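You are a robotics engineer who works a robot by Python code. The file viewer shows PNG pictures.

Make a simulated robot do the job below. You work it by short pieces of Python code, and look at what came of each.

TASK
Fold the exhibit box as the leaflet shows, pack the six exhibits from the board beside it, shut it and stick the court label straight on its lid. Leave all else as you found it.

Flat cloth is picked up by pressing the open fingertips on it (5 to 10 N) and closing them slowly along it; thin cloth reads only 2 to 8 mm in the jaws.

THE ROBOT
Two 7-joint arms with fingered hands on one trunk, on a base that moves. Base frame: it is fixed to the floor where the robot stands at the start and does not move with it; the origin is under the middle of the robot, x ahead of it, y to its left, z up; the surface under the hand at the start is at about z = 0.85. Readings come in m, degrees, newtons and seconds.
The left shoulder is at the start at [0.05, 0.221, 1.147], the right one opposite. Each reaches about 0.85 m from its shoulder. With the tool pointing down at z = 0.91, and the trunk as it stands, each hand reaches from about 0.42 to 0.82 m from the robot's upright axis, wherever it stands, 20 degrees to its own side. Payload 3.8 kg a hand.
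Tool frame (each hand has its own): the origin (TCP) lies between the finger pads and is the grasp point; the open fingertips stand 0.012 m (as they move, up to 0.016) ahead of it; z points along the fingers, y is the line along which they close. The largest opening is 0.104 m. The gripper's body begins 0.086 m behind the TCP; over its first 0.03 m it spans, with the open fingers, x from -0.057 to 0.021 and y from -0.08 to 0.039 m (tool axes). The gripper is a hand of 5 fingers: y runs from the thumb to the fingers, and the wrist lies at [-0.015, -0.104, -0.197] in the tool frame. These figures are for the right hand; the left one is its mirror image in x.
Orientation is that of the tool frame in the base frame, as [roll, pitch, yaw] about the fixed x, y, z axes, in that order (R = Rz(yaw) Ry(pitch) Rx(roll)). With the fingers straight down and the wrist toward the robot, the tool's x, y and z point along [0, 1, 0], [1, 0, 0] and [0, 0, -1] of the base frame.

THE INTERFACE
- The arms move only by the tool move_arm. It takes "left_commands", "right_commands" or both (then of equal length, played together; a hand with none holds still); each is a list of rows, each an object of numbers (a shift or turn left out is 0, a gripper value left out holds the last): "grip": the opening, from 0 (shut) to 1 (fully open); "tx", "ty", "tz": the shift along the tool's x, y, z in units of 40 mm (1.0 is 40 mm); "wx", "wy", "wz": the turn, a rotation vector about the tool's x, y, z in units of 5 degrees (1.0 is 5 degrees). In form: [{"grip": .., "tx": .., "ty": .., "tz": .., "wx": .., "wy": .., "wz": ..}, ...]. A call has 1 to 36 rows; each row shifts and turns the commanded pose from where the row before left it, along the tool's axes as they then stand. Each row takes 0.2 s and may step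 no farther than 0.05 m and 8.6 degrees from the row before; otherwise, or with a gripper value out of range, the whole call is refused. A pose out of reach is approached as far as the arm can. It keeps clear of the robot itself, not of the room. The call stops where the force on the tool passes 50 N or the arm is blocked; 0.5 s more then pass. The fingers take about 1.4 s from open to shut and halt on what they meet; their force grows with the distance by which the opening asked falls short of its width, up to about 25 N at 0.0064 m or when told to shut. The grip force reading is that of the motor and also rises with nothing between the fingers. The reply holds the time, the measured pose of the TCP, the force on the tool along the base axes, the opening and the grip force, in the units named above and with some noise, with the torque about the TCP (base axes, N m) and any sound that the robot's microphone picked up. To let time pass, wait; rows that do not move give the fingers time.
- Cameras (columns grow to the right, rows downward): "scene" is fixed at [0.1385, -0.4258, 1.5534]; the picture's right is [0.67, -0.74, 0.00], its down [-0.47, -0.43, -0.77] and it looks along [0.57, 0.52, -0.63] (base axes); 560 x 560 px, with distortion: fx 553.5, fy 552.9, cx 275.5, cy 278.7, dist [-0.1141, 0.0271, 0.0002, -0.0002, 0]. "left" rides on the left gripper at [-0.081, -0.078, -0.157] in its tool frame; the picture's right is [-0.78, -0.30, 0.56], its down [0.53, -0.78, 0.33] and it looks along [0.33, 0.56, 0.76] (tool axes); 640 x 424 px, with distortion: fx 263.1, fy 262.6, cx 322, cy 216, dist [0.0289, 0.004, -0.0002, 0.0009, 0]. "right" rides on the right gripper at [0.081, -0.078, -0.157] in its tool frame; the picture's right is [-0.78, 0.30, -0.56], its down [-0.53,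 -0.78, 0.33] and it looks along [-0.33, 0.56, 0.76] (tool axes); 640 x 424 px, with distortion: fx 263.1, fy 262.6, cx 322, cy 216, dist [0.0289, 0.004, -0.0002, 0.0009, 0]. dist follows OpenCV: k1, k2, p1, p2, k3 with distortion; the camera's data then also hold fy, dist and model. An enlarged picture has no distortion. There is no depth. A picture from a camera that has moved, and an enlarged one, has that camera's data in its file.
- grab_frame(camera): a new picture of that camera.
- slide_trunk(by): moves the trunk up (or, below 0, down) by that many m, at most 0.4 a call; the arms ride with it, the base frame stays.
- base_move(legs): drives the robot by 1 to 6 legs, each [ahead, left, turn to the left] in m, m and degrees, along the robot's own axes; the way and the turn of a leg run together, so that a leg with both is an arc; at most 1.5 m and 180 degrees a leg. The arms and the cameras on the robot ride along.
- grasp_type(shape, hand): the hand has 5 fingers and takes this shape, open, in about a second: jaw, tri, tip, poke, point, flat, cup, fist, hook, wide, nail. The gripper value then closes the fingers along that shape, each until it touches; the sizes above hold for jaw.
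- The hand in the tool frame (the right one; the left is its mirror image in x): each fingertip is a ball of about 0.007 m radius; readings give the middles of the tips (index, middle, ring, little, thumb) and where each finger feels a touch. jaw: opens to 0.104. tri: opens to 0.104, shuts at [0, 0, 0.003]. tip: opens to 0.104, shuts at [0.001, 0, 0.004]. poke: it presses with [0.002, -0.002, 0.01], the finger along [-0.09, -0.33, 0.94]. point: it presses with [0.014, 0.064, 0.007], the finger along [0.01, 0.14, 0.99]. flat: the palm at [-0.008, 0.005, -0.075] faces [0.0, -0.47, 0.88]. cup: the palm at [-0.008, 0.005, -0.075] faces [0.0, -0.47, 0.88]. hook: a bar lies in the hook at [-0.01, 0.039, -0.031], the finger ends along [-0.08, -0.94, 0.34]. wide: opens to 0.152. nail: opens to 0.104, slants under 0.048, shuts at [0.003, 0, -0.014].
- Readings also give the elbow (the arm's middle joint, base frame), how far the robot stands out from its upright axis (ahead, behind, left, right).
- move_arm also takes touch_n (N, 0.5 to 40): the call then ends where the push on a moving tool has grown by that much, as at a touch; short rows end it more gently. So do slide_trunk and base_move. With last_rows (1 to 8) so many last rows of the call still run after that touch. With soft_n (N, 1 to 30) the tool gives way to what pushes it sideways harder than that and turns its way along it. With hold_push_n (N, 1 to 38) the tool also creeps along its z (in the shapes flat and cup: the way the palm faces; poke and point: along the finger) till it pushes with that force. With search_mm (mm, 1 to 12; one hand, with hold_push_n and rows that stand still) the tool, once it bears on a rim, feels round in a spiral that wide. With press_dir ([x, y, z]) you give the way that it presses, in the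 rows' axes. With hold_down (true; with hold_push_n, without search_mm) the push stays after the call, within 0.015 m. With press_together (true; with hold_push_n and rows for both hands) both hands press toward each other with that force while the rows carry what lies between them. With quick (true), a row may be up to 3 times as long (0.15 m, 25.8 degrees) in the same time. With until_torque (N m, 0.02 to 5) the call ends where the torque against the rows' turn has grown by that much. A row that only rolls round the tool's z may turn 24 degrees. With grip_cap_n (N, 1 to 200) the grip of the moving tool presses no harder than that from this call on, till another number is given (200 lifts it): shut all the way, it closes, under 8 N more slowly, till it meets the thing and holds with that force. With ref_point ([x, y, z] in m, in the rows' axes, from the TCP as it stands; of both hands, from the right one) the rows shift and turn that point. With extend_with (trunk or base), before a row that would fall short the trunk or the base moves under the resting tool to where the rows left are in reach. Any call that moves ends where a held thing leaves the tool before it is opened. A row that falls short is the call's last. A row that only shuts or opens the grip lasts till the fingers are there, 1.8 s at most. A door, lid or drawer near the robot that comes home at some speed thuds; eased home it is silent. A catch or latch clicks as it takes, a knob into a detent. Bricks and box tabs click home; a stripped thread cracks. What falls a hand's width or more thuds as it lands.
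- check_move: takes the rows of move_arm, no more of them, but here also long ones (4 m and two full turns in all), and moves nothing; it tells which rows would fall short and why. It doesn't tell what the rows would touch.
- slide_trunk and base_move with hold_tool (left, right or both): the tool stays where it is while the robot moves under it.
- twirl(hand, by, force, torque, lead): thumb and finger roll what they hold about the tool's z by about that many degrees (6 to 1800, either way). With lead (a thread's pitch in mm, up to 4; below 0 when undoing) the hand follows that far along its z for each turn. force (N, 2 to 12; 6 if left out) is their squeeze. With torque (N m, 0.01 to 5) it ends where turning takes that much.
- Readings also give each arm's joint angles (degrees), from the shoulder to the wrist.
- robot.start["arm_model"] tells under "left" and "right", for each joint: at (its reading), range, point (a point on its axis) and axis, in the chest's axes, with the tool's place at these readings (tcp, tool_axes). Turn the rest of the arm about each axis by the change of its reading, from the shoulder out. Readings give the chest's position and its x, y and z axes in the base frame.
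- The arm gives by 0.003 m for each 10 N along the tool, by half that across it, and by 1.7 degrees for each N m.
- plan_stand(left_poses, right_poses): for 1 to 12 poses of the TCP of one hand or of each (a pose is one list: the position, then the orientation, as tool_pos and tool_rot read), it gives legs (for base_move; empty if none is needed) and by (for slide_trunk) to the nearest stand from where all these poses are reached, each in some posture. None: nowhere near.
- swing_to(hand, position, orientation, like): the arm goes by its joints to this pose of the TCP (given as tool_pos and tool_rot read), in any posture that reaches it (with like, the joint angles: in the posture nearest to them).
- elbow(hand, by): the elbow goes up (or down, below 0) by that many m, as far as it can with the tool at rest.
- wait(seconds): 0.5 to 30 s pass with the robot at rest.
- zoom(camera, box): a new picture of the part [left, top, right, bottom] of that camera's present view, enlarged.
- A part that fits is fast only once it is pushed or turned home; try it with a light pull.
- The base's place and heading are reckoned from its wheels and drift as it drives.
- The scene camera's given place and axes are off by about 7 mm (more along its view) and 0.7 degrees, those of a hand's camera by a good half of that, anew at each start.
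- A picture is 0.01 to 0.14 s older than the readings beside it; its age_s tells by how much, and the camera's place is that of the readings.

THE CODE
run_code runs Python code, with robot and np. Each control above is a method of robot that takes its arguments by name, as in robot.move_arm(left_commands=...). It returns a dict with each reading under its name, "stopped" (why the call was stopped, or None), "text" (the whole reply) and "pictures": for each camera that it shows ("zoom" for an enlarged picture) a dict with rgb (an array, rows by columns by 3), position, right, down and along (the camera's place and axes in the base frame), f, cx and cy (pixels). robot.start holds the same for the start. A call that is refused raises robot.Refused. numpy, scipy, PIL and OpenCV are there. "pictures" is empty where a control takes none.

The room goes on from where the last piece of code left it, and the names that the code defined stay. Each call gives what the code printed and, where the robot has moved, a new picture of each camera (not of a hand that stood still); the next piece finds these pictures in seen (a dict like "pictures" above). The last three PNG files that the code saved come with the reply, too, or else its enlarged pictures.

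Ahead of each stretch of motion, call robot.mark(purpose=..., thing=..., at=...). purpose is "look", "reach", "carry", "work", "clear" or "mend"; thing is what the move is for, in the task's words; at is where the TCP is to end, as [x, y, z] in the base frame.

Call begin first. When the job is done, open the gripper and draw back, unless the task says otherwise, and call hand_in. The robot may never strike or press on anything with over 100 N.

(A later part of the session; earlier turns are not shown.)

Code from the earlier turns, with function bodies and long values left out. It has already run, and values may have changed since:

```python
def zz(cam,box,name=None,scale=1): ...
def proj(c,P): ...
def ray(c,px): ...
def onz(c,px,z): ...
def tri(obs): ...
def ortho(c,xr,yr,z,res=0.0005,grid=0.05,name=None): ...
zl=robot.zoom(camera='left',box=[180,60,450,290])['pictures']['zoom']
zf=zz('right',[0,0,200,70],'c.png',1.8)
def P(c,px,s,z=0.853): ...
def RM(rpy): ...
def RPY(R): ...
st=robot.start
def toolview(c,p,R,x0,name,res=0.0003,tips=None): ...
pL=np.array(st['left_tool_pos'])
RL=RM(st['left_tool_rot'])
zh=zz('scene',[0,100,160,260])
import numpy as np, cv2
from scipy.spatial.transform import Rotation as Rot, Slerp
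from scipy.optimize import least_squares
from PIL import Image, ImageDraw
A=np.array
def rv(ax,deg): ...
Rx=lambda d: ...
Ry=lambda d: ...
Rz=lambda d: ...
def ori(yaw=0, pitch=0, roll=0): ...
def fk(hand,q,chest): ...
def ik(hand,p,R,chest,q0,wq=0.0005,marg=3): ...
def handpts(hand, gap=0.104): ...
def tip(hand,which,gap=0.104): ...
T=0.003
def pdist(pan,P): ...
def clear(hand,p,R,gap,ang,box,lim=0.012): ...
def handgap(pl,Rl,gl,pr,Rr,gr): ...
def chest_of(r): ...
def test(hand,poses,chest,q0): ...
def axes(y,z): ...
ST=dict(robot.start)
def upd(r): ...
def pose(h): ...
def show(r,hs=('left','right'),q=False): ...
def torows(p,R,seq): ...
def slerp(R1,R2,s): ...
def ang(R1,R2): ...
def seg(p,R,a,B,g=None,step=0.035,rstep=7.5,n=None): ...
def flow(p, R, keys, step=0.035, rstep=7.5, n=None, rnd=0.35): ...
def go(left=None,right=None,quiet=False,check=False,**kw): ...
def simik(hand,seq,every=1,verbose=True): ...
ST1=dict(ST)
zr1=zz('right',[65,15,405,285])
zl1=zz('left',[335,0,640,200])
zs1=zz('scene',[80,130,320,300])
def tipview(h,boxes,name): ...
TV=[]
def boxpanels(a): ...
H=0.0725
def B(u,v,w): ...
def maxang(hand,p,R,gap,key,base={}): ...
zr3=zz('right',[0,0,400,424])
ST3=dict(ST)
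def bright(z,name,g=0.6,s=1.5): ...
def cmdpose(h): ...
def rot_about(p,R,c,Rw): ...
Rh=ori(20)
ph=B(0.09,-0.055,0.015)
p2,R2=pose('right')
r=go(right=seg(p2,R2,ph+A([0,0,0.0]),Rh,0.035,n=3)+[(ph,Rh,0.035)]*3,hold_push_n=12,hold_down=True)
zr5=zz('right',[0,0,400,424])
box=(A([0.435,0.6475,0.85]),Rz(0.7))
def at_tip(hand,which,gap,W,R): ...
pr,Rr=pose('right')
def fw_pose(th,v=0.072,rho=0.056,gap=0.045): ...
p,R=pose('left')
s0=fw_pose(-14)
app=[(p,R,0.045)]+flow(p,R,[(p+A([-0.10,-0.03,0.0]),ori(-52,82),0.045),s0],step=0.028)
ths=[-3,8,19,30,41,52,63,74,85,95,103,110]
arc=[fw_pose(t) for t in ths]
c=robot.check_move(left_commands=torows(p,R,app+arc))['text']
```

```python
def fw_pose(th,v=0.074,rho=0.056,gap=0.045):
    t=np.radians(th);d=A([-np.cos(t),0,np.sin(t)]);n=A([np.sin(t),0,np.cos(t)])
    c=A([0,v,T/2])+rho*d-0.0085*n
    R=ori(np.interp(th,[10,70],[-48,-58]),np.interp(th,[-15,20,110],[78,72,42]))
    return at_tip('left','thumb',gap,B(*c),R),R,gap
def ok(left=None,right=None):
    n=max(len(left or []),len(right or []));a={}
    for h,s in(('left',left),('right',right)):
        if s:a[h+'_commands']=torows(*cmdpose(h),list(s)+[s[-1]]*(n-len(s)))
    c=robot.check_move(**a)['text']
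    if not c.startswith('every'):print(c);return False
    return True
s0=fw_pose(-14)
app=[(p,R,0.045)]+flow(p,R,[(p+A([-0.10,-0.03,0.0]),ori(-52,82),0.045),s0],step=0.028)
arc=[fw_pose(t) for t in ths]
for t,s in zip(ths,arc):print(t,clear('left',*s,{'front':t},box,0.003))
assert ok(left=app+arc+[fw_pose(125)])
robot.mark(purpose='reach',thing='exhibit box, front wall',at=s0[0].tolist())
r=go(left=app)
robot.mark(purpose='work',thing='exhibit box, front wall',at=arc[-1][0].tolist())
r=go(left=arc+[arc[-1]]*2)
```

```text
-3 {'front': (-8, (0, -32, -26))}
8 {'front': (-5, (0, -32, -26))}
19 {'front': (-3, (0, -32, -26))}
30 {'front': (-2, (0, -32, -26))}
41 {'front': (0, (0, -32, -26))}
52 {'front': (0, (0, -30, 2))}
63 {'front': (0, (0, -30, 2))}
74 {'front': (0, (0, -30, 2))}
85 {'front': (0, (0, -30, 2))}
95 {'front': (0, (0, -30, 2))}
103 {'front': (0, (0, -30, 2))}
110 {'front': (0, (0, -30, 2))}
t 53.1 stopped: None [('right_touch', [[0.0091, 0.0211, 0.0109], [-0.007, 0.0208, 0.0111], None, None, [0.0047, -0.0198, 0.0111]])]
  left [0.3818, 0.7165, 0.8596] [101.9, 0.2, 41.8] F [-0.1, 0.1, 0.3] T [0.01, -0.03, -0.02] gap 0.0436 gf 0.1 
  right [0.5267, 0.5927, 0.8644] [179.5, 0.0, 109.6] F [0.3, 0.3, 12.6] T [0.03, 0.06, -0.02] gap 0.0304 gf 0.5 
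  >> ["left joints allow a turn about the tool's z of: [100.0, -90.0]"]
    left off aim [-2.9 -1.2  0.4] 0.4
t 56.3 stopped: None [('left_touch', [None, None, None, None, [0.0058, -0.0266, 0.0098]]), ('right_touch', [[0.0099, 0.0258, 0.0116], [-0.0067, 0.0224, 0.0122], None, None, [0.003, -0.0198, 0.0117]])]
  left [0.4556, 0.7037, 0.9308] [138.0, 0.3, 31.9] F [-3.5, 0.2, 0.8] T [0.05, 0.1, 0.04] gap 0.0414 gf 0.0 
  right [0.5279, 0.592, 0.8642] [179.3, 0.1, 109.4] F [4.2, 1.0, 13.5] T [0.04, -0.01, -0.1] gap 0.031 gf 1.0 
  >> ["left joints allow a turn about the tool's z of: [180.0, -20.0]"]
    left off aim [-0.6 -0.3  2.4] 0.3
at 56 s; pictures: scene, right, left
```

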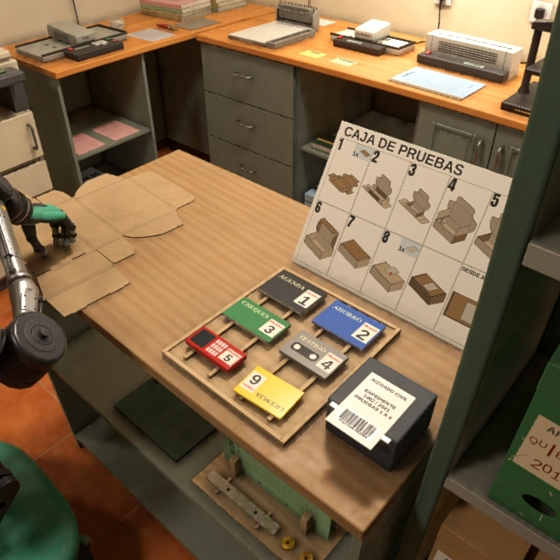

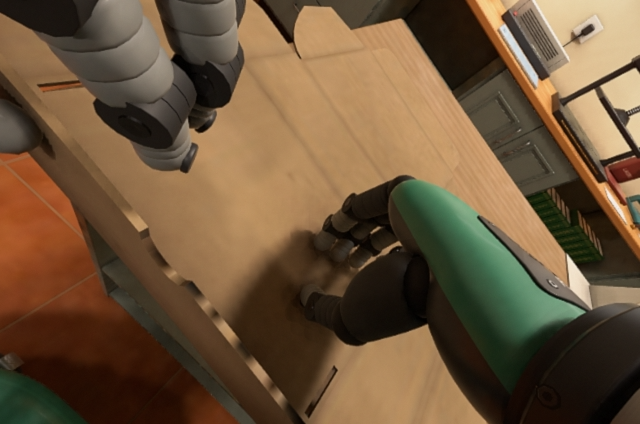

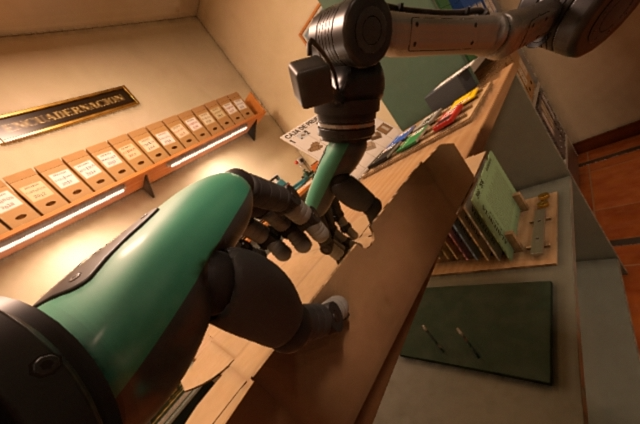

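```python
lib3=r'''
CAL={'right':(A([0.003,0.004,0]),A([0,0,0.])),'left':(A([-0.003,0.004,0]),A([0,0,0.])),'scene':(A([0,0,0.]),A([0,0,0.]))}
def fix(c,name,R=None):
    c=dict(c);t,w=CAL[name]
    if name!='scene':
        R=pose(name)[1] if R is None else R;t=R@t;w=R@w
    Q=Rot.from_rotvec(w).as_matrix();c['position']=c['position']+t
    for k in('right','down','along'):c[k]=Q@c[k]
    return c
def snap(name,bx=None):
    if bx is None: bx=[0,0,560,560] if name=='scene' else [0,0,640,424]
    raw=robot.zoom(camera=name,box=bx)['pictures']['zoom'];c=fix(raw,name);c['raw']=raw;c['name']=name
    if name!='scene':c['tool']=pose(name)
    return c
SLOTS=[(s*0.1165,u0,u1) for s in(1,-1) for u0,u1 in((0.022,0.054),(0.105,0.137))]
def ppt(an,bx,name,a,b,side=0):
    o,ex,ey,poly=boxpanels(an)[name];n=np.cross(ex,ey);fl=boxpanels({})[name];sg=np.sign(np.cross(fl[1],fl[2])[2])
    return bx[0]+bx[1]@(o+a*ex+b*ey+side*sg*n*T/2)
def overlay(c,an,bx,name=None,s=1.6,g=0.7,only=None,hands=()):
    im=Image.fromarray((255*(c['rgb']/255.)**g).astype(np.uint8));im=im.resize((int(im.width*s),int(im.height*s)),Image.LANCZOS);D=ImageDraw.Draw(im,'RGBA')
    def line(P,Q,col):
        L=np.linspace(P,Q,12);L=L[((L-c['position'])@c['along'])>0.02]
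        if len(L)>1:D.line([tuple((u+.5)*s-.5) for u in proj(c,L)],fill=col)
    if an is not None:
        for k,(o,ex,ey,poly) in boxpanels(an).items():
            if only and not k.startswith(tuple(only)):continue
            W=[bx[0]+bx[1]@(o+a*ex+b*ey) for a,b in poly]
            for i in range(len(W)):line(W[i],W[(i+1)%len(W)],(0,255,255,170))
        for v,u0,u1 in SLOTS:line(bx[0]+bx[1]@A([u0,v,T]),bx[0]+bx[1]@A([u1,v,T]),(255,0,255,200))
    for h in hands:
        p,R=pose(h)
        for t in ST[h+'_fingertips']:
            W=p+R@A(t);dd=(W-c['position'])@c['along']
            if dd>0.02:u=(proj(c,W)+.5)*s-.5;rr=s*0.007*c['f']/dd;D.ellipse([u[0]-rr,u[1]-rr,u[0]+rr,u[1]+rr],outline=(0,255,0,255))
    c['s']=s
    if name:im.save(name)
    return im
def fitbox(obs,an,bx,free,pose_free=True):
    # obs: (cam,(px,py) in the shown scale,panel,a,b,side)
    y0=np.degrees(np.arctan2(bx[1][1,0],bx[1][0,0]))
    def un(x):
        a=dict(an);a.update({k:x[3+i] for i,k in enumerate(free)});return a,(A([x[0],x[1],bx[0][2]]),Rz(x[2]))
    x0=np.r_[bx[0][:2],y0,[an.get(k,0) for k in free]]
    def f(x):
        a,b=un(x);r=[]
        for c,px,nm,pa,pb,sd in obs:
            W=ppt(a,b,nm,pa,pb,sd);d=ray(c,(A(px)+.5)/c['s']-.5);r+=list(np.cross(W-c['position'],d)*1000*(0.4 if c['name']=='scene' else 1))
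        w=0.01 if pose_free else 30
        return np.r_[r,w*(x[:3]-x0[:3])*[1000,1000,2],0.005*(x[3:]-x0[3:])]
    s=least_squares(f,x0,x_scale=[.01,.01,1]+[1]*len(free));a,b=un(s.x)
    print('pose',np.round(s.x[:3],4),{k:round(float(a[k]),1) for k in free},'res',np.round(np.linalg.norm(s.fun[:3*len(obs)].reshape(-1,3),axis=1),1))
    return a,b
'''
open('/workdir/lib3.py','w').write(lib3);exec(lib3)
AN={'front':108}
cr=snap('right');cl=snap('left');cs=snap('scene',[0,160,200,330])
overlay(cr,AN,box,'a.png',s=2,hands=('left','right'));overlay(cl,AN,box,'b.png',s=2,hands=('left','right'));ortho(cs,(0.38,0.95),(0.3,0.9),0.853,res=0.0005,name='c.png',grid=0.05)
```

```text
at 56 s; pictures: a.png, b.png, c.png
```

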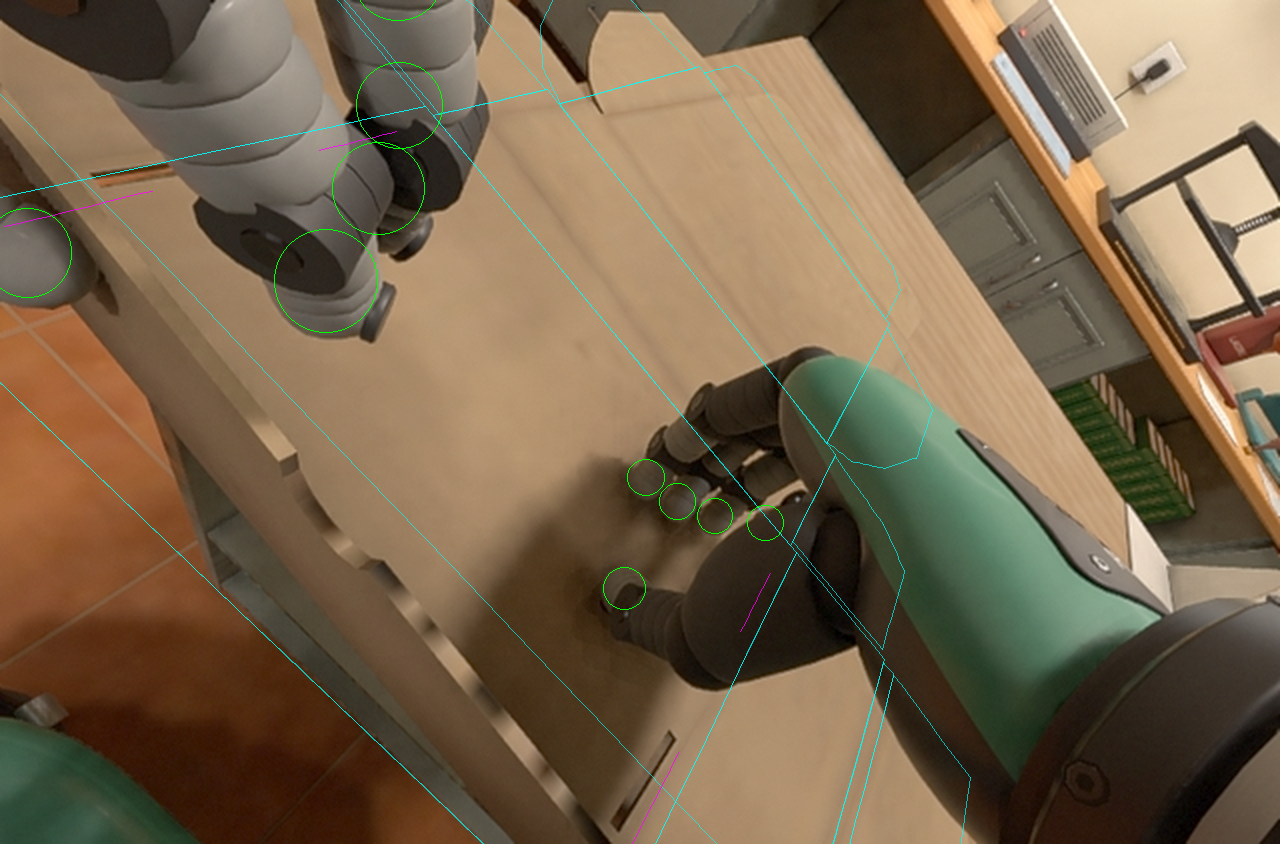

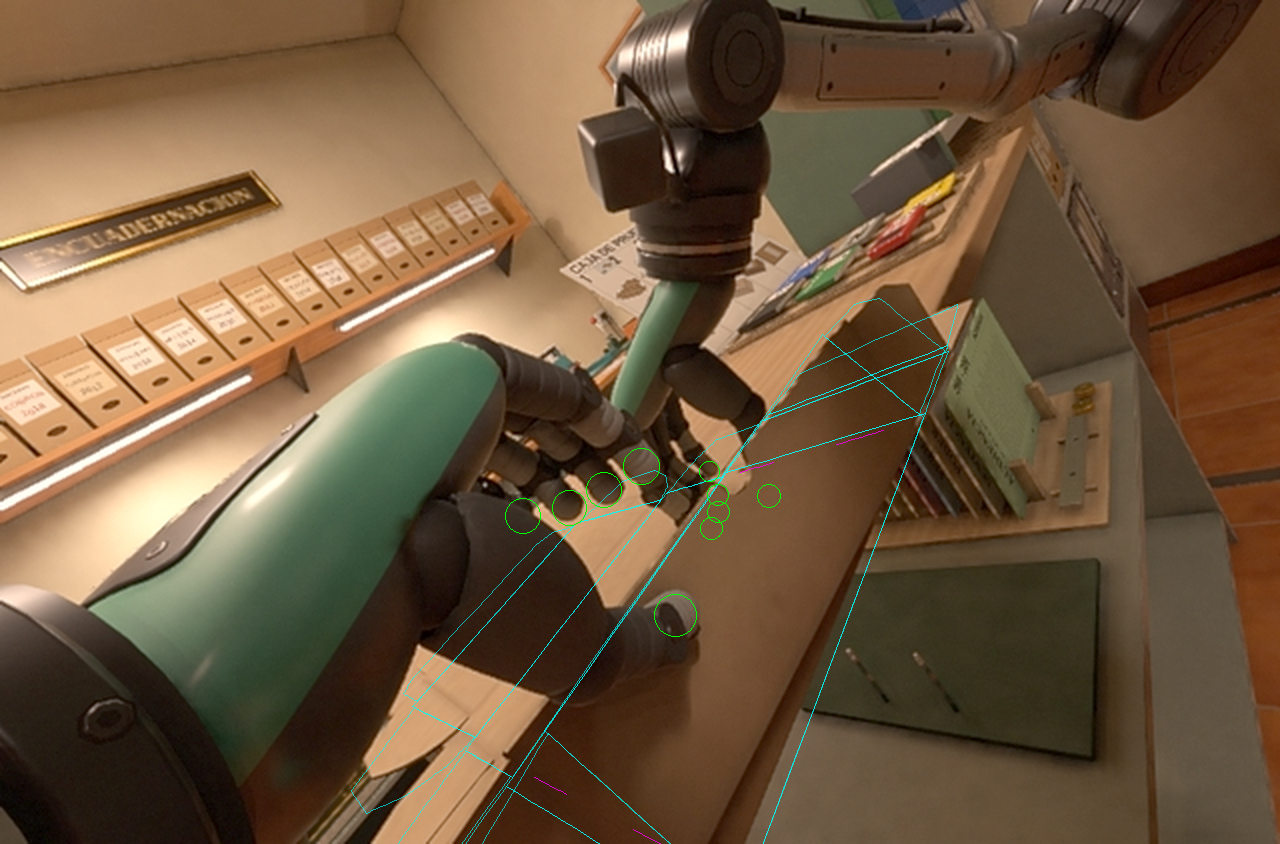

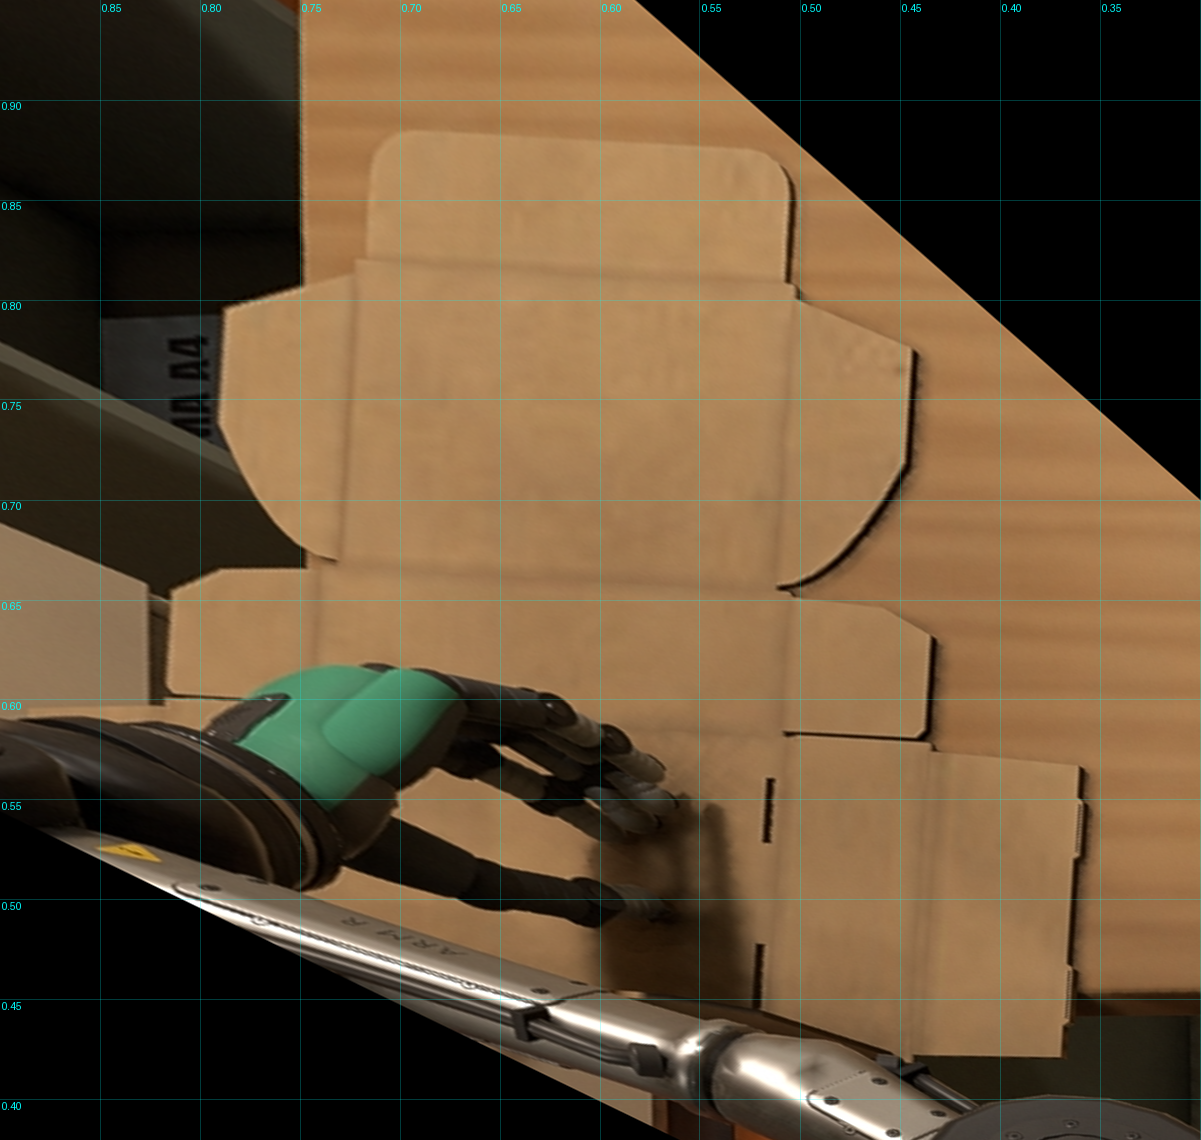

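```python
def o2px(c,col,row,x1=1.2,y1=0.8,res=0.0005,z=0.853): return proj(c,A([x1-row*res,y1-col*res,z]))
F1=dict(FL=(440,969),FR=(920,928),BL=(413,647),BR=(893,607),hL=(416,500),hR=(865,463),iNL=(135,978),iFL=(110,687),dL=(270,260),n=(694,1069),lL=(392,195),lR=(838,160),dR=(970,208),iNR=(1222,888),eFL=(303,1087))
F2=dict(FL=(432,975),BL=(403,652),hL=(406,504),iNL=(125,985),iFL=(99,693),dL=(259,267),lL=(379,201),eFL=(294,1095))
F3=dict(FL=(468,1001),FR=(940,949),BL=(437,682),BR=(908,629),hL=(438,538),hR=(877,485),iNL=(170,1016),iFL=(139,729),dL=(289,302),n=(716,1094),lL=(408,233),lR=(849,186),dR=(977,231),iNR=(1239,903),eFL=(335,1122))
F4=dict(FL=(445,971),FR=(923,928),BL=(416,650),BR=(893,609),hL=(419,505),hR=(865,467),iFL=(114,691),dL=(273,269),n=(696,1070),lL=(394,203))
F5=dict(FR=(762,599),BR=(738,326),hR=(714,205),iNR=(1018,566),n=(568,719))
RT_=lambda s,h:RM(s[h+'_tool_rot'])
O=[]
for k,v in F1.items():O.append(('right',zr1,RT_(ST1,'right'),o2px(zr1,*v),k,1))
for k,v in F2.items():O.append(('left',zl1,RT_(ST1,'left'),o2px(zl1,*v),k,1))
for k,v in F3.items():O.append(('scene',zs1,None,o2px(zs1,*v),k,1))
for k,v in F4.items():O.append(('right',zr3,RT_(ST3,'right'),o2px(zr3,*v),k,1))
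for k,v in F5.items():O.append(('left',zl,RT_(st,'left'),o2px(zl,*v,x1=1.1,res=0.0006,z=0.85),k,0))
O.append(('right',zf,RT_(st,'right'),A([750,278])/1.8,'iNR',0))
K=[]  # known points
for (h,z,p_,R_),ob in zip(TV,[[(0,(176,193)),(1,(277,270)),(2,(395,325))],[(4,(226,245))],[(0,(453,178)),(1,(348,253)),(2,(226,308))],[(4,(395,255))]]):
    for i,px in ob:K.append((h,z,R_,A(px,float),p_+R_@A(ST1[h+'_fingertips'][i]),0.0015))
pl_,Rl_=pose('left')
K.append(('right',cr['raw'],pose('right')[1],A([328,285])/2,pl_+Rl_@A(ST['left_fingertips'][0]),0.002))
K.append(('right',cr['raw'],pose('right')[1],A([48,262])/2,pl_+Rl_@A(ST['left_fingertips'][4]),0.002))
K.append(('scene',zh,None,A([491,909])/1.8,pL+RL@A(st['left_fingertips'][4]),0.002))
K.append(('scene',zh,None,A([862,739])/1.8,pL+RL@A(st['left_fingertips'][0]),0.002))
names=list(F1);X0=A([onz(zr1,o2px(zr1,*F1[k]),0.853)[:2] for k in names])
def ba(x):
    for i,h in enumerate(('right','left','scene')):CAL[h]=(x[6*i:6*i+3],x[6*i+3:6*i+6])
    dr=x[18:21];X=x[21:].reshape(-1,2);r=[]
    for h,c,R_,px,k,stand in O:
        W=np.r_[X[names.index(k)],0.853]
        if stand==0:W=Rz(dr[2])@W+np.r_[dr[:2],0]
        cc=fix(c,h,R_);r+=list(np.cross(W-cc['position'],ray(cc,px))/0.0008)
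    for h,c,R_,px,W,sg in K:
        cc=fix(c,h,R_);r+=list(np.cross(W-cc['position'],ray(cc,px))/sg)
    pri=np.r_[[0.003]*3,[0.005]*3,[0.003]*3,[0.005]*3,[0.008]*3,[0.01]*3,0.006,0.006,0.4]
    return np.r_[r,x[:21]/pri]
s=least_squares(ba,np.r_[np.zeros(21),X0.ravel()],x_scale=np.r_[[0.003]*20,0.3,[0.003]*X0.size]);res=ba(s.x)
print(CAL,s.x[18:21]);print(np.round(np.linalg.norm(res[:-21].reshape(-1,3),axis=1),1))
X=dict(zip(names,s.x[21:].reshape(-1,2)))
o_=(X['FL']+X['FR'])/2;vv=(X['FL']-X['FR'])+(X['BL']-X['BR'])+(X['hL']-X['hR']);vv/=np.linalg.norm(vv);uu=A([vv[1],-vv[0]]);print(o_,np.degrees(np.arctan2(uu[1],uu[0])))
for k in names:print(k,np.round([(X[k]-o_)@uu,(X[k]-o_)@vv],4))
```

```text
{'right': (array([ 0.0041,  0.0056, -0.001 ]), array([ 0.0072, -0.0045, -0.0031])), 'left': (array([-0.001 ,  0.0071,  0.0028]), array([ 0.0033, -0.005 ,  0.0028])), 'scene': (array([ 0.0142,  0.0104, -0.008 ]), array([ 0.0109,  0.0039, -0.0054]))} [-0.0012 -0.0008 -0.4315]
[1.2 0.6 0.5 0.1 0.7 0.1 0.4 0.7 0.8 0.6 0.4 0.7 0.3 0.3 1.  0.3 0.1 0.6 0.3 0.5 0.3 0.4 0.7 0.3 0.2 0.4 0.3 0.7 0.4 0.5 0.9 0.9 0.8 0.7 0.8 0.2 0.1 0.4 0.8
 0.9 0.2 0.4 0.3 0.5 0.9 1.1 1.2 1.  0.3 0.2 0.3 1.  0.3 1.5 0.9 1.2 0.4 1.6 0.5 0.5 0.6 1.2 0.5 1.  0.5 1.4]
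[0.7279 0.4624] 5.350548396857847
FL [0.     0.1203]
FR [-0.     -0.1203]
BL [0.1603 0.1195]
BR [ 0.1602 -0.1203]
hL [0.2321 0.1115]
hR [ 0.2322 -0.1126]
iNL [0.0093 0.2724]
iFL [0.1534 0.2714]
dL [0.3553 0.1729]
n [-0.0603 -0.0007]
lL [0.3828 0.11  ]
lR [ 0.3822 -0.1128]
dR [ 0.3524 -0.1755]
iNR [ 0.0066 -0.2724]
eFL [-0.0524  0.1941]
at 56 s; pictures: none, as the robot has not moved
```

```python
def refix(c):
    n=fix(c['raw'],c['name'],c['tool'][1] if 'tool' in c else None);n['s']=c.get('s',1);n['name']=c['name'];n['raw']=c['raw']
    if 'tool' in c:n['tool']=c['tool']
    return n
cs_old=cs;cr=refix(cr);cl=refix(cl);cs=refix(cs)
so=lambda col,row:o2px(cs_old,col,row,x1=0.95,y1=0.9)
obs=[(cr,(95,181),'base',0.1165,0.022,1),(cr,(615,828),'base',-0.1165,0.022,1),(cr,(672,735),'base',-0.1165,0.054,1),(cr,(603,113),'lid',0.112,0,1),
 (cr,(288,457),'front',0.011,H,0),(cr,(372,562),'front',-0.011,H,0),
 (cs,so(778,587),'lid',-0.112,0,1),(cs,so(785,733),'base',-0.1203,0.160,1),(cs,so(337,560),'lid',0.112,0,1),(cs,so(355,260),'lid',0.111,0.151,1),(cs,so(797,286),'lid',-0.111,0.151,1),(cs,so(1062,1056),'innerR',0.007,0.067,1)]
AN,box=fitbox(obs,AN,box,['front'])
overlay(cr,AN,box,'a.png',s=2,hands=('left','right'));overlay(cl,AN,box,'b.png',s=2,hands=('left','right'))
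print(onz(cr,A([806,37])/2,0.85))
```

```text
pose [ 0.4486  0.6571 -4.2343] {'front': 90.8} res [1.1 0.6 0.  0.5 0.3 1.1 1.1 0.7 0.8 0.4 1.1 0.8]
[1.035  0.7691 0.85  ]
at 56 s; pictures: a.png, b.png
```

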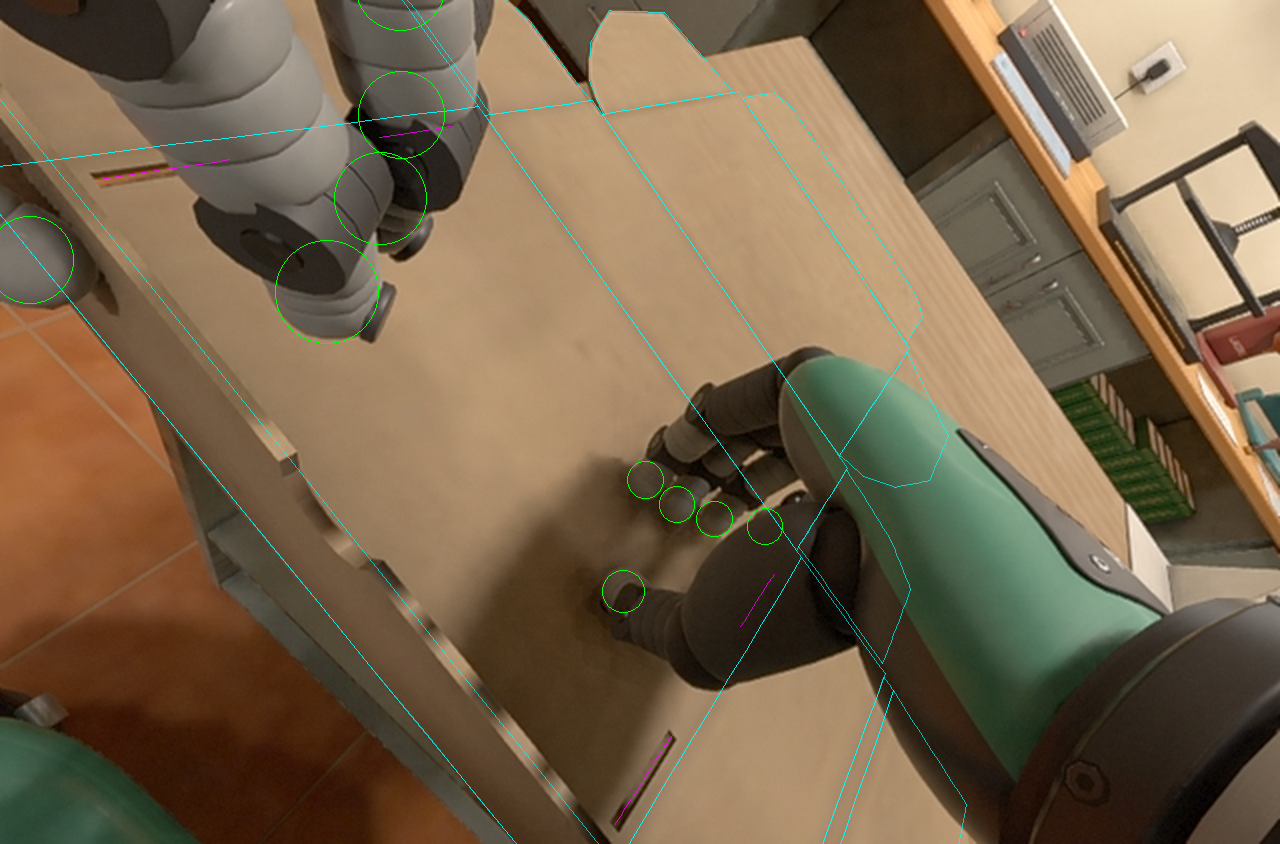

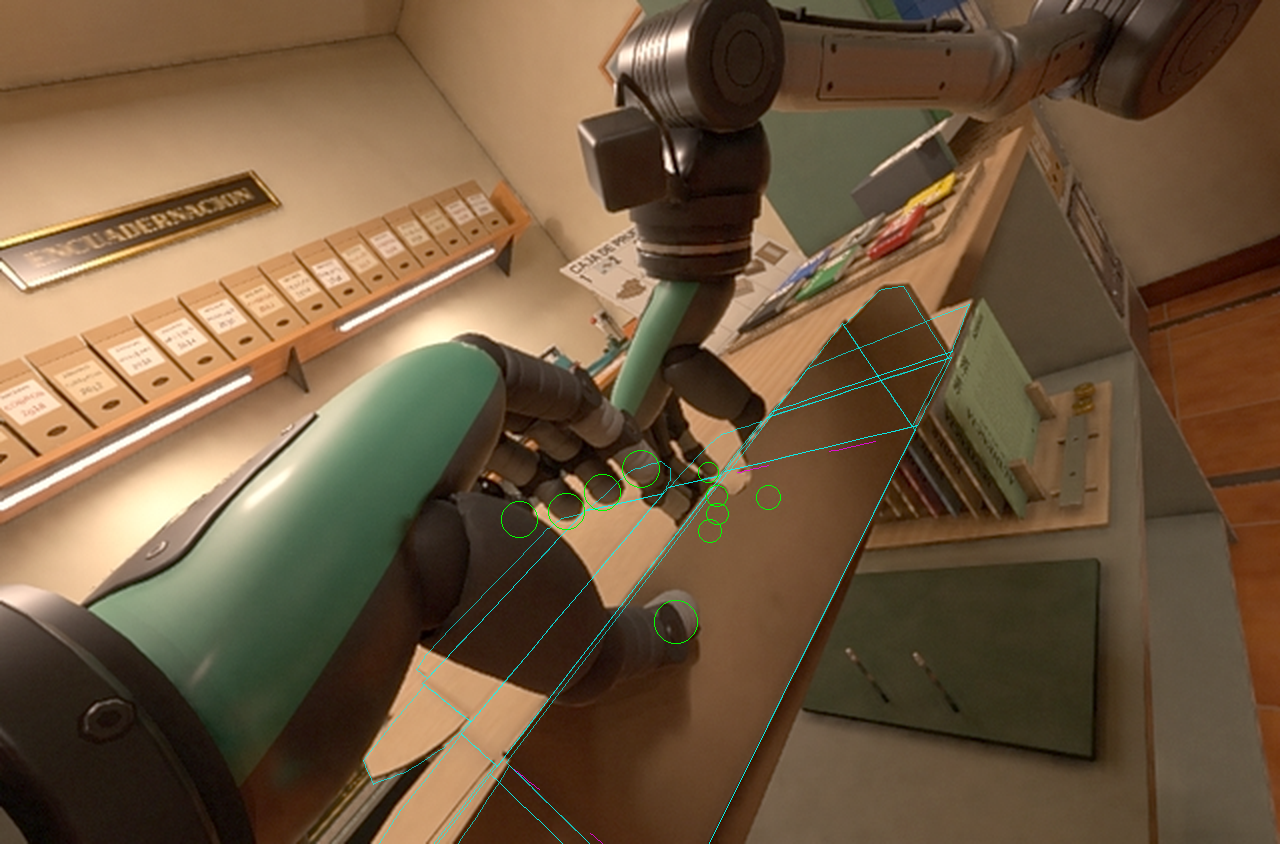

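```python
def tipb(hand,i):
    p,R=pose(hand);return box[1].T@(p+R@A(ST[hand+'_fingertips'][i])-box[0])
print(tipb('left',4))
p,R=cmdpose('left')
tgt=p+box[1]@A([-0.019,0,-0.003])
robot.mark(purpose='clear',thing='exhibit box, front wall',at=tgt.tolist())
r=go(left=seg(p,R,tgt,R,None,n=3)+[(tgt,R,None)]*3);print(tipb('left',4))
cr=snap('right');overlay(cr,AN,box,'a.png',s=2,hands=('left',))
```

```text
[-0.0074  0.0609  0.0606]
t 58.0 stopped: None [('left_touch', [None, None, None, None, [0.0055, -0.0267, 0.0041]]), ('right_touch', [[0.0093, 0.0262, 0.0124], [-0.0067, 0.0219, 0.0121], None, None, [0.0037, -0.0207, 0.0107]])]
  left [0.4387, 0.7072, 0.9263] [137.9, 0.1, 32.0] F [-1.4, 0.4, 0.3] T [0.0, 0.01, 0.04] gap 0.0449 gf 0.2 
  right [0.5279, 0.5921, 0.8642] [179.3, 0.0, 109.5] F [1.8, -0.7, 13.7] T [0.07, 0.05, -0.02] gap 0.031 gf 0.5 
  >> ["left joints allow a turn about the tool's z of: [190.0, -10.0]"]
    left off aim [ 1.3  2.4 -1. ] 0.2
[-0.0248  0.0666  0.0526]
at 58 s; pictures: scene, left, a.png
```

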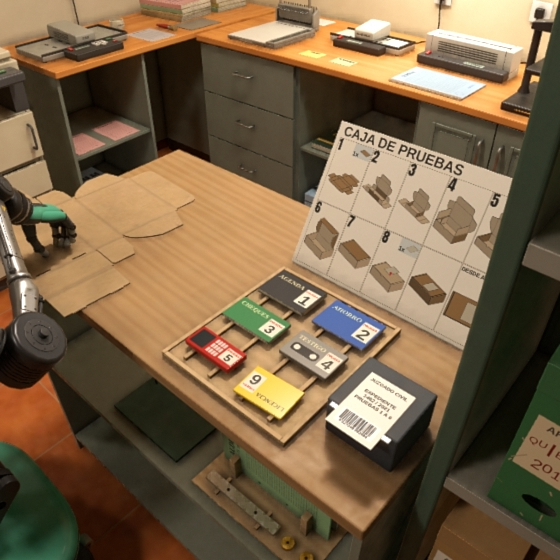

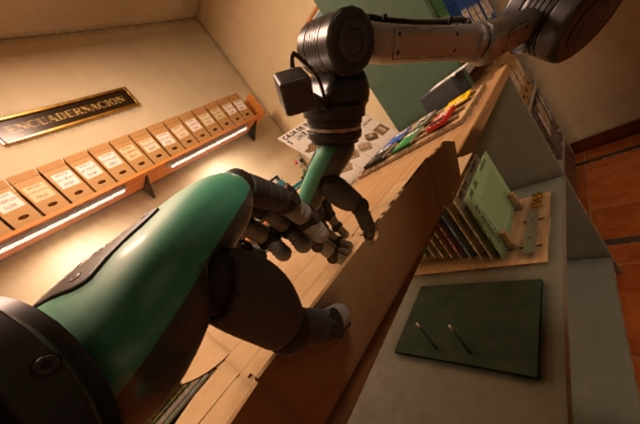

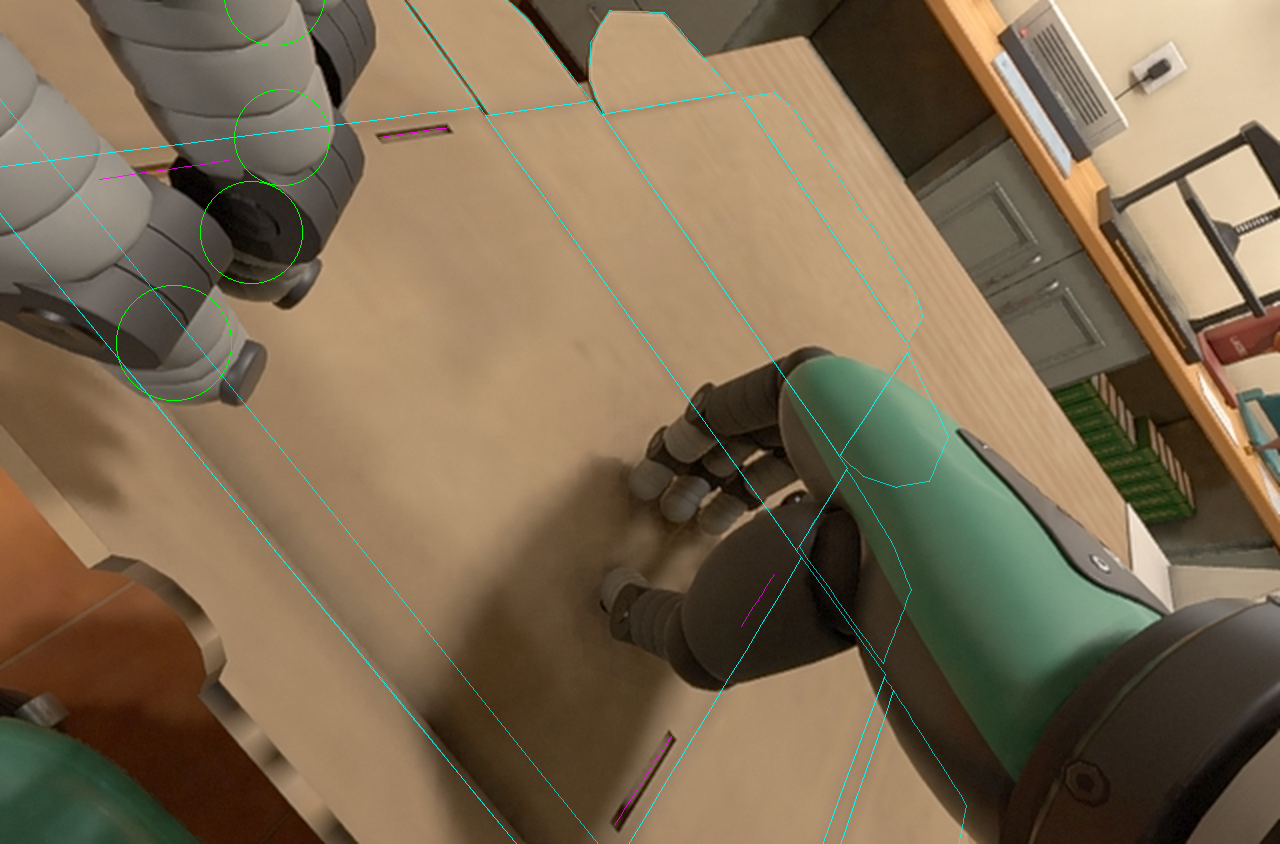

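```python
obs=[(cr,(88,562),'front',0.011,H,0),(cr,(210,690),'front',-0.011,H,0)]
AN,_=fitbox(obs,AN,box,['front'],pose_free=False)
p,R=pose('left')
tgt=p+box[1]@A([-0.019,0,-0.012])
r=go(left=seg(p,R,tgt,R,None,n=3)+[(tgt,R,None)]*3);print(tipb('left',4))
cr=snap('right');overlay(cr,dict(front=58),box,'a.png',s=2,hands=('left',));cl=snap('left');overlay(cl,dict(front=58),box,'b.png',s=2,hands=('left',))
```

```text
pose [ 0.4486  0.6571 -4.2343] {'front': 70.7} res [1.1 0.4]
t 59.3 stopped: None [('right_touch', [[0.0093, 0.0262, 0.012], [-0.007, 0.0213, 0.0114], None, None, [0.0041, -0.0212, 0.0114]])]
  left [0.4197, 0.7074, 0.9138] [138.4, 0.1, 32.0] F [0.0, -0.1, 0.8] T [0.01, -0.01, 0.01] gap 0.0442 gf 0.0 
  right [0.5281, 0.5919, 0.8642] [179.4, -0.1, 109.5] F [2.3, 0.6, 11.3] T [0.08, 0.02, -0.01] gap 0.031 gf 0.1 
  >> ["left joints allow a turn about the tool's z of: [180.0, -10.0]"]
    left off aim [-0.1 -1.2 -0.5] 0.5
[-0.0442  0.0642  0.0417]
at 59 s; pictures: scene, left, a.png, b.png
```

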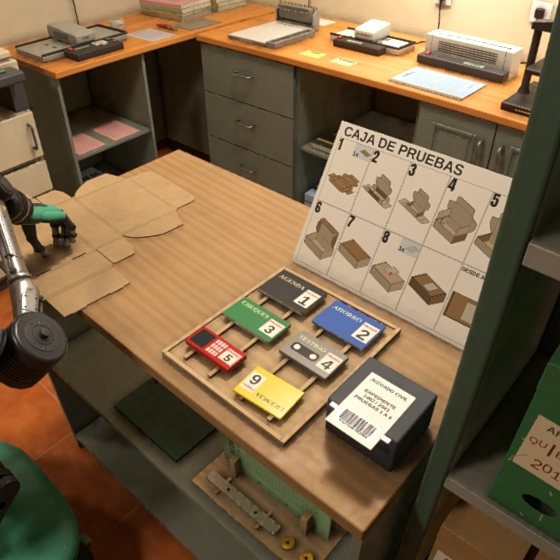

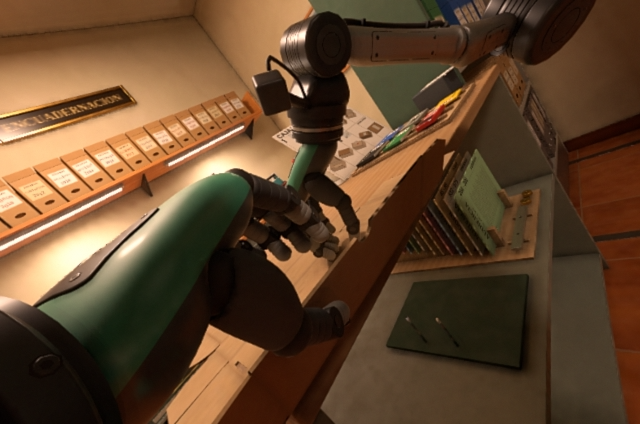

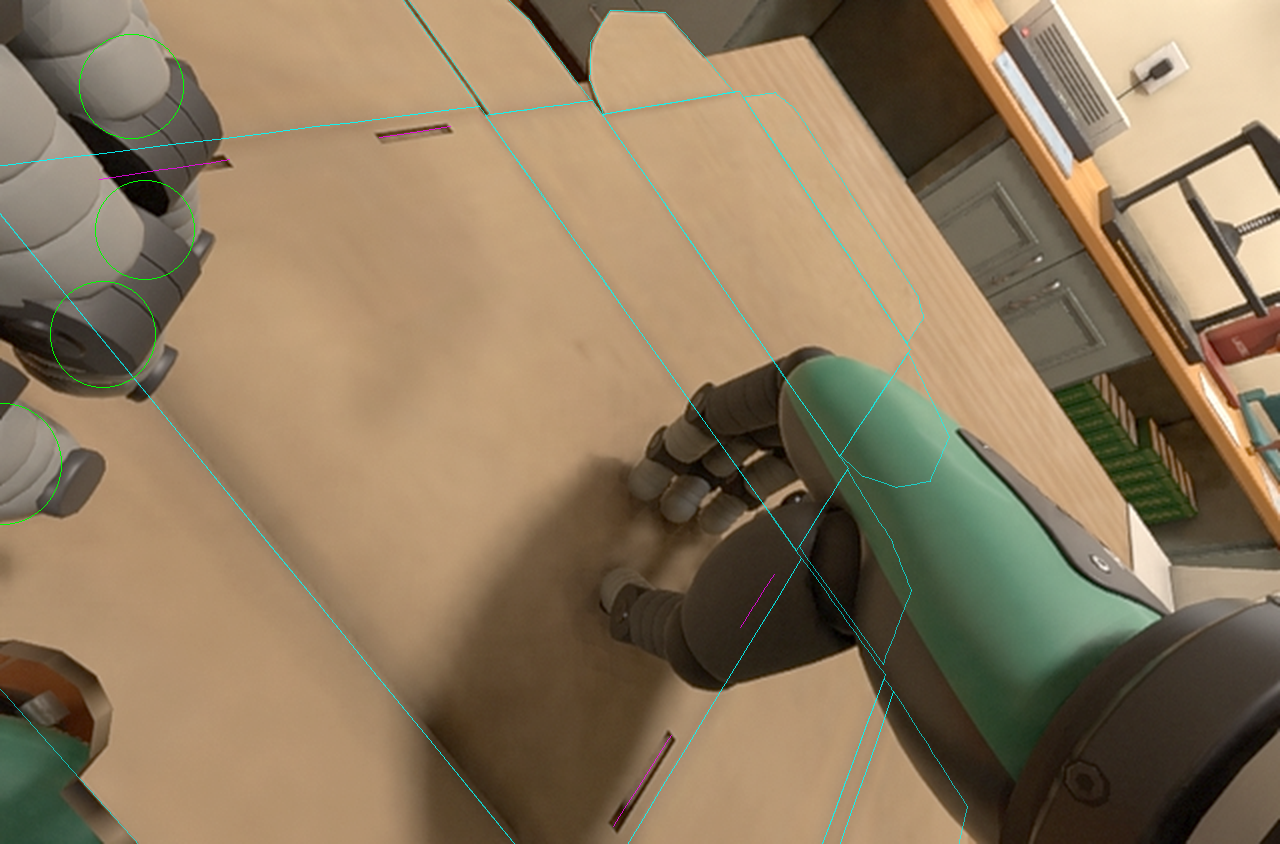

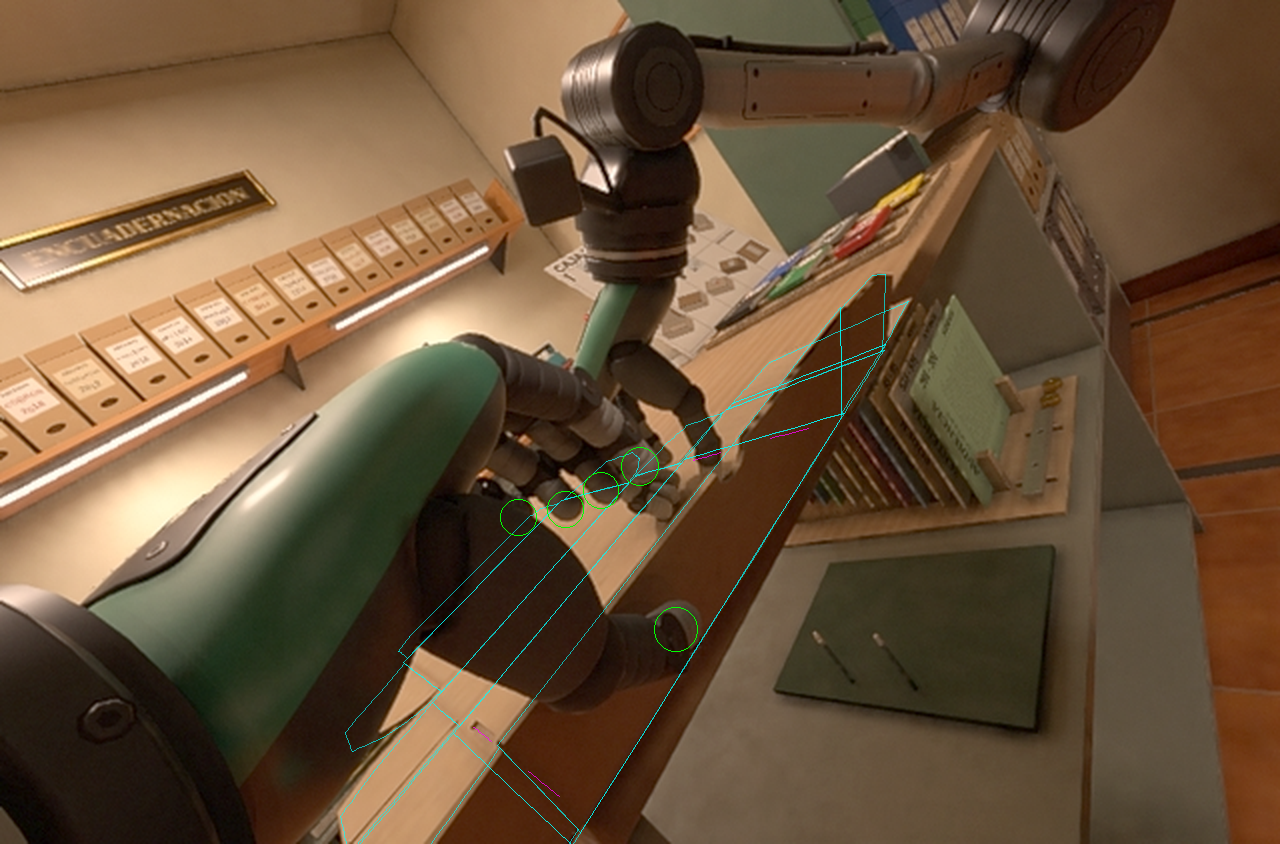

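```python
TBL=[A([0.467,-0.27,0.0]),A([1.037,0.771,0.85])]
AN={'front':58.5}
def oriB(*a): return box[1]@ori(*a)
def fw_pose(th,v=0.068,rho=0.058):
    t=np.radians(th);d=A([-np.cos(t),0,np.sin(t)]);n=A([np.sin(t),0,np.cos(t)])
    c=A([0,v,T/2])+rho*d-0.0085*n;gap=float(np.interp(th,[60,110],[0.045,0.028]))
    R=ori(-58,np.interp(th,[60,130],[42,36]))
    return at_tip('left','thumb',gap,B(*c),R),R,gap
print(tipb('right',4),tipb('right',0))
for yaw,u,v in[(24,0.105,-0.055),(40,0.10,-0.05),(55,0.095,-0.05)]:
    Rr=oriB(yaw);pr=B(u,v,0.0145)
    print(yaw,maxang('right',pr,Rr,0.03,'front'),[round(float(handgap(*fw_pose(t),pr,Rr,0.03)),3) for t in(60,90,110,125,140)])
for t in(60,90,110,125,140):print(clear('left',*fw_pose(t),{'front':t},box,0.004))
print(ok(left=[fw_pose(t) for t in range(55,141,8)]))
```

```text
[ 0.0676 -0.0664  0.0121] [ 0.1044 -0.045   0.0101]
24 None [0.051, 0.044, 0.05, 0.056, 0.064]
40 None [0.068, 0.067, 0.075, 0.075, 0.069]
55 None [0.095, 0.084, 0.075, 0.066, 0.059]
{'front': (-1, (0, -31, -14))}
{'front': (0, (0, -25, 2))}
{'front': (0, (0, -21, 2))}
{'front': (0, (0, -21, 2))}
{'front': (0, (0, -21, 2))}
True
at 59 s; pictures: scene
```

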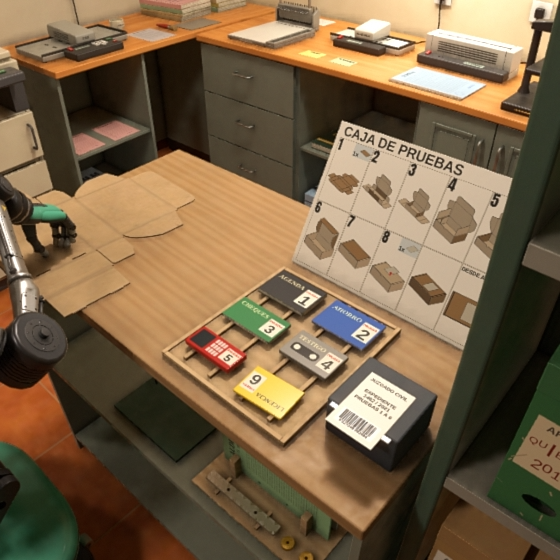

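```python
def slideR(hand,u,v,Rn=None,f0=8,f1=24,gap=None,step=0.012):
    p,R=pose(hand);t=B(u,v,0);t[2]=p[2];Rn=R if Rn is None else Rn
    go(**{hand:seg(p,R,t,Rn,gap,step=step)},hold_push_n=f0,hold_down=True,quiet=True)
    p,R=pose(hand);return go(**{hand:[(p,R,None)]*3},hold_push_n=f1,hold_down=True)
robot.mark(purpose='work',thing='exhibit box, front wall',at=fw_pose(124)[0].tolist())
slideR('right',0.105,-0.042)
cr=snap('right');overlay(cr,AN,box,'a.png',s=2)
```

```text
t 61.5 stopped: None [('right_touch', [[0.0106, 0.0263, 0.0113], None, None, None, [0.0036, -0.0287, 0.0128]])]
  left [0.4181, 0.7078, 0.9138] [138.3, 0.0, 31.9] F [-0.5, -0.2, -0.1] T [-0.02, 0.02, 0.0] gap 0.0442 gf 0.0 
  right [0.5477, 0.6066, 0.8652] [179.9, 0.0, 109.6] F [-2.9, -2.3, 24.0] T [-0.1, 0.55, 0.02] gap 0.0357 gf 0.0 
  >> ["right joints allow a turn about the tool's z of: [50.0, -210.0]"]
    right off aim [-0.7  0.4  1.6] 0.4
at 62 s; pictures: scene, right, a.png
```

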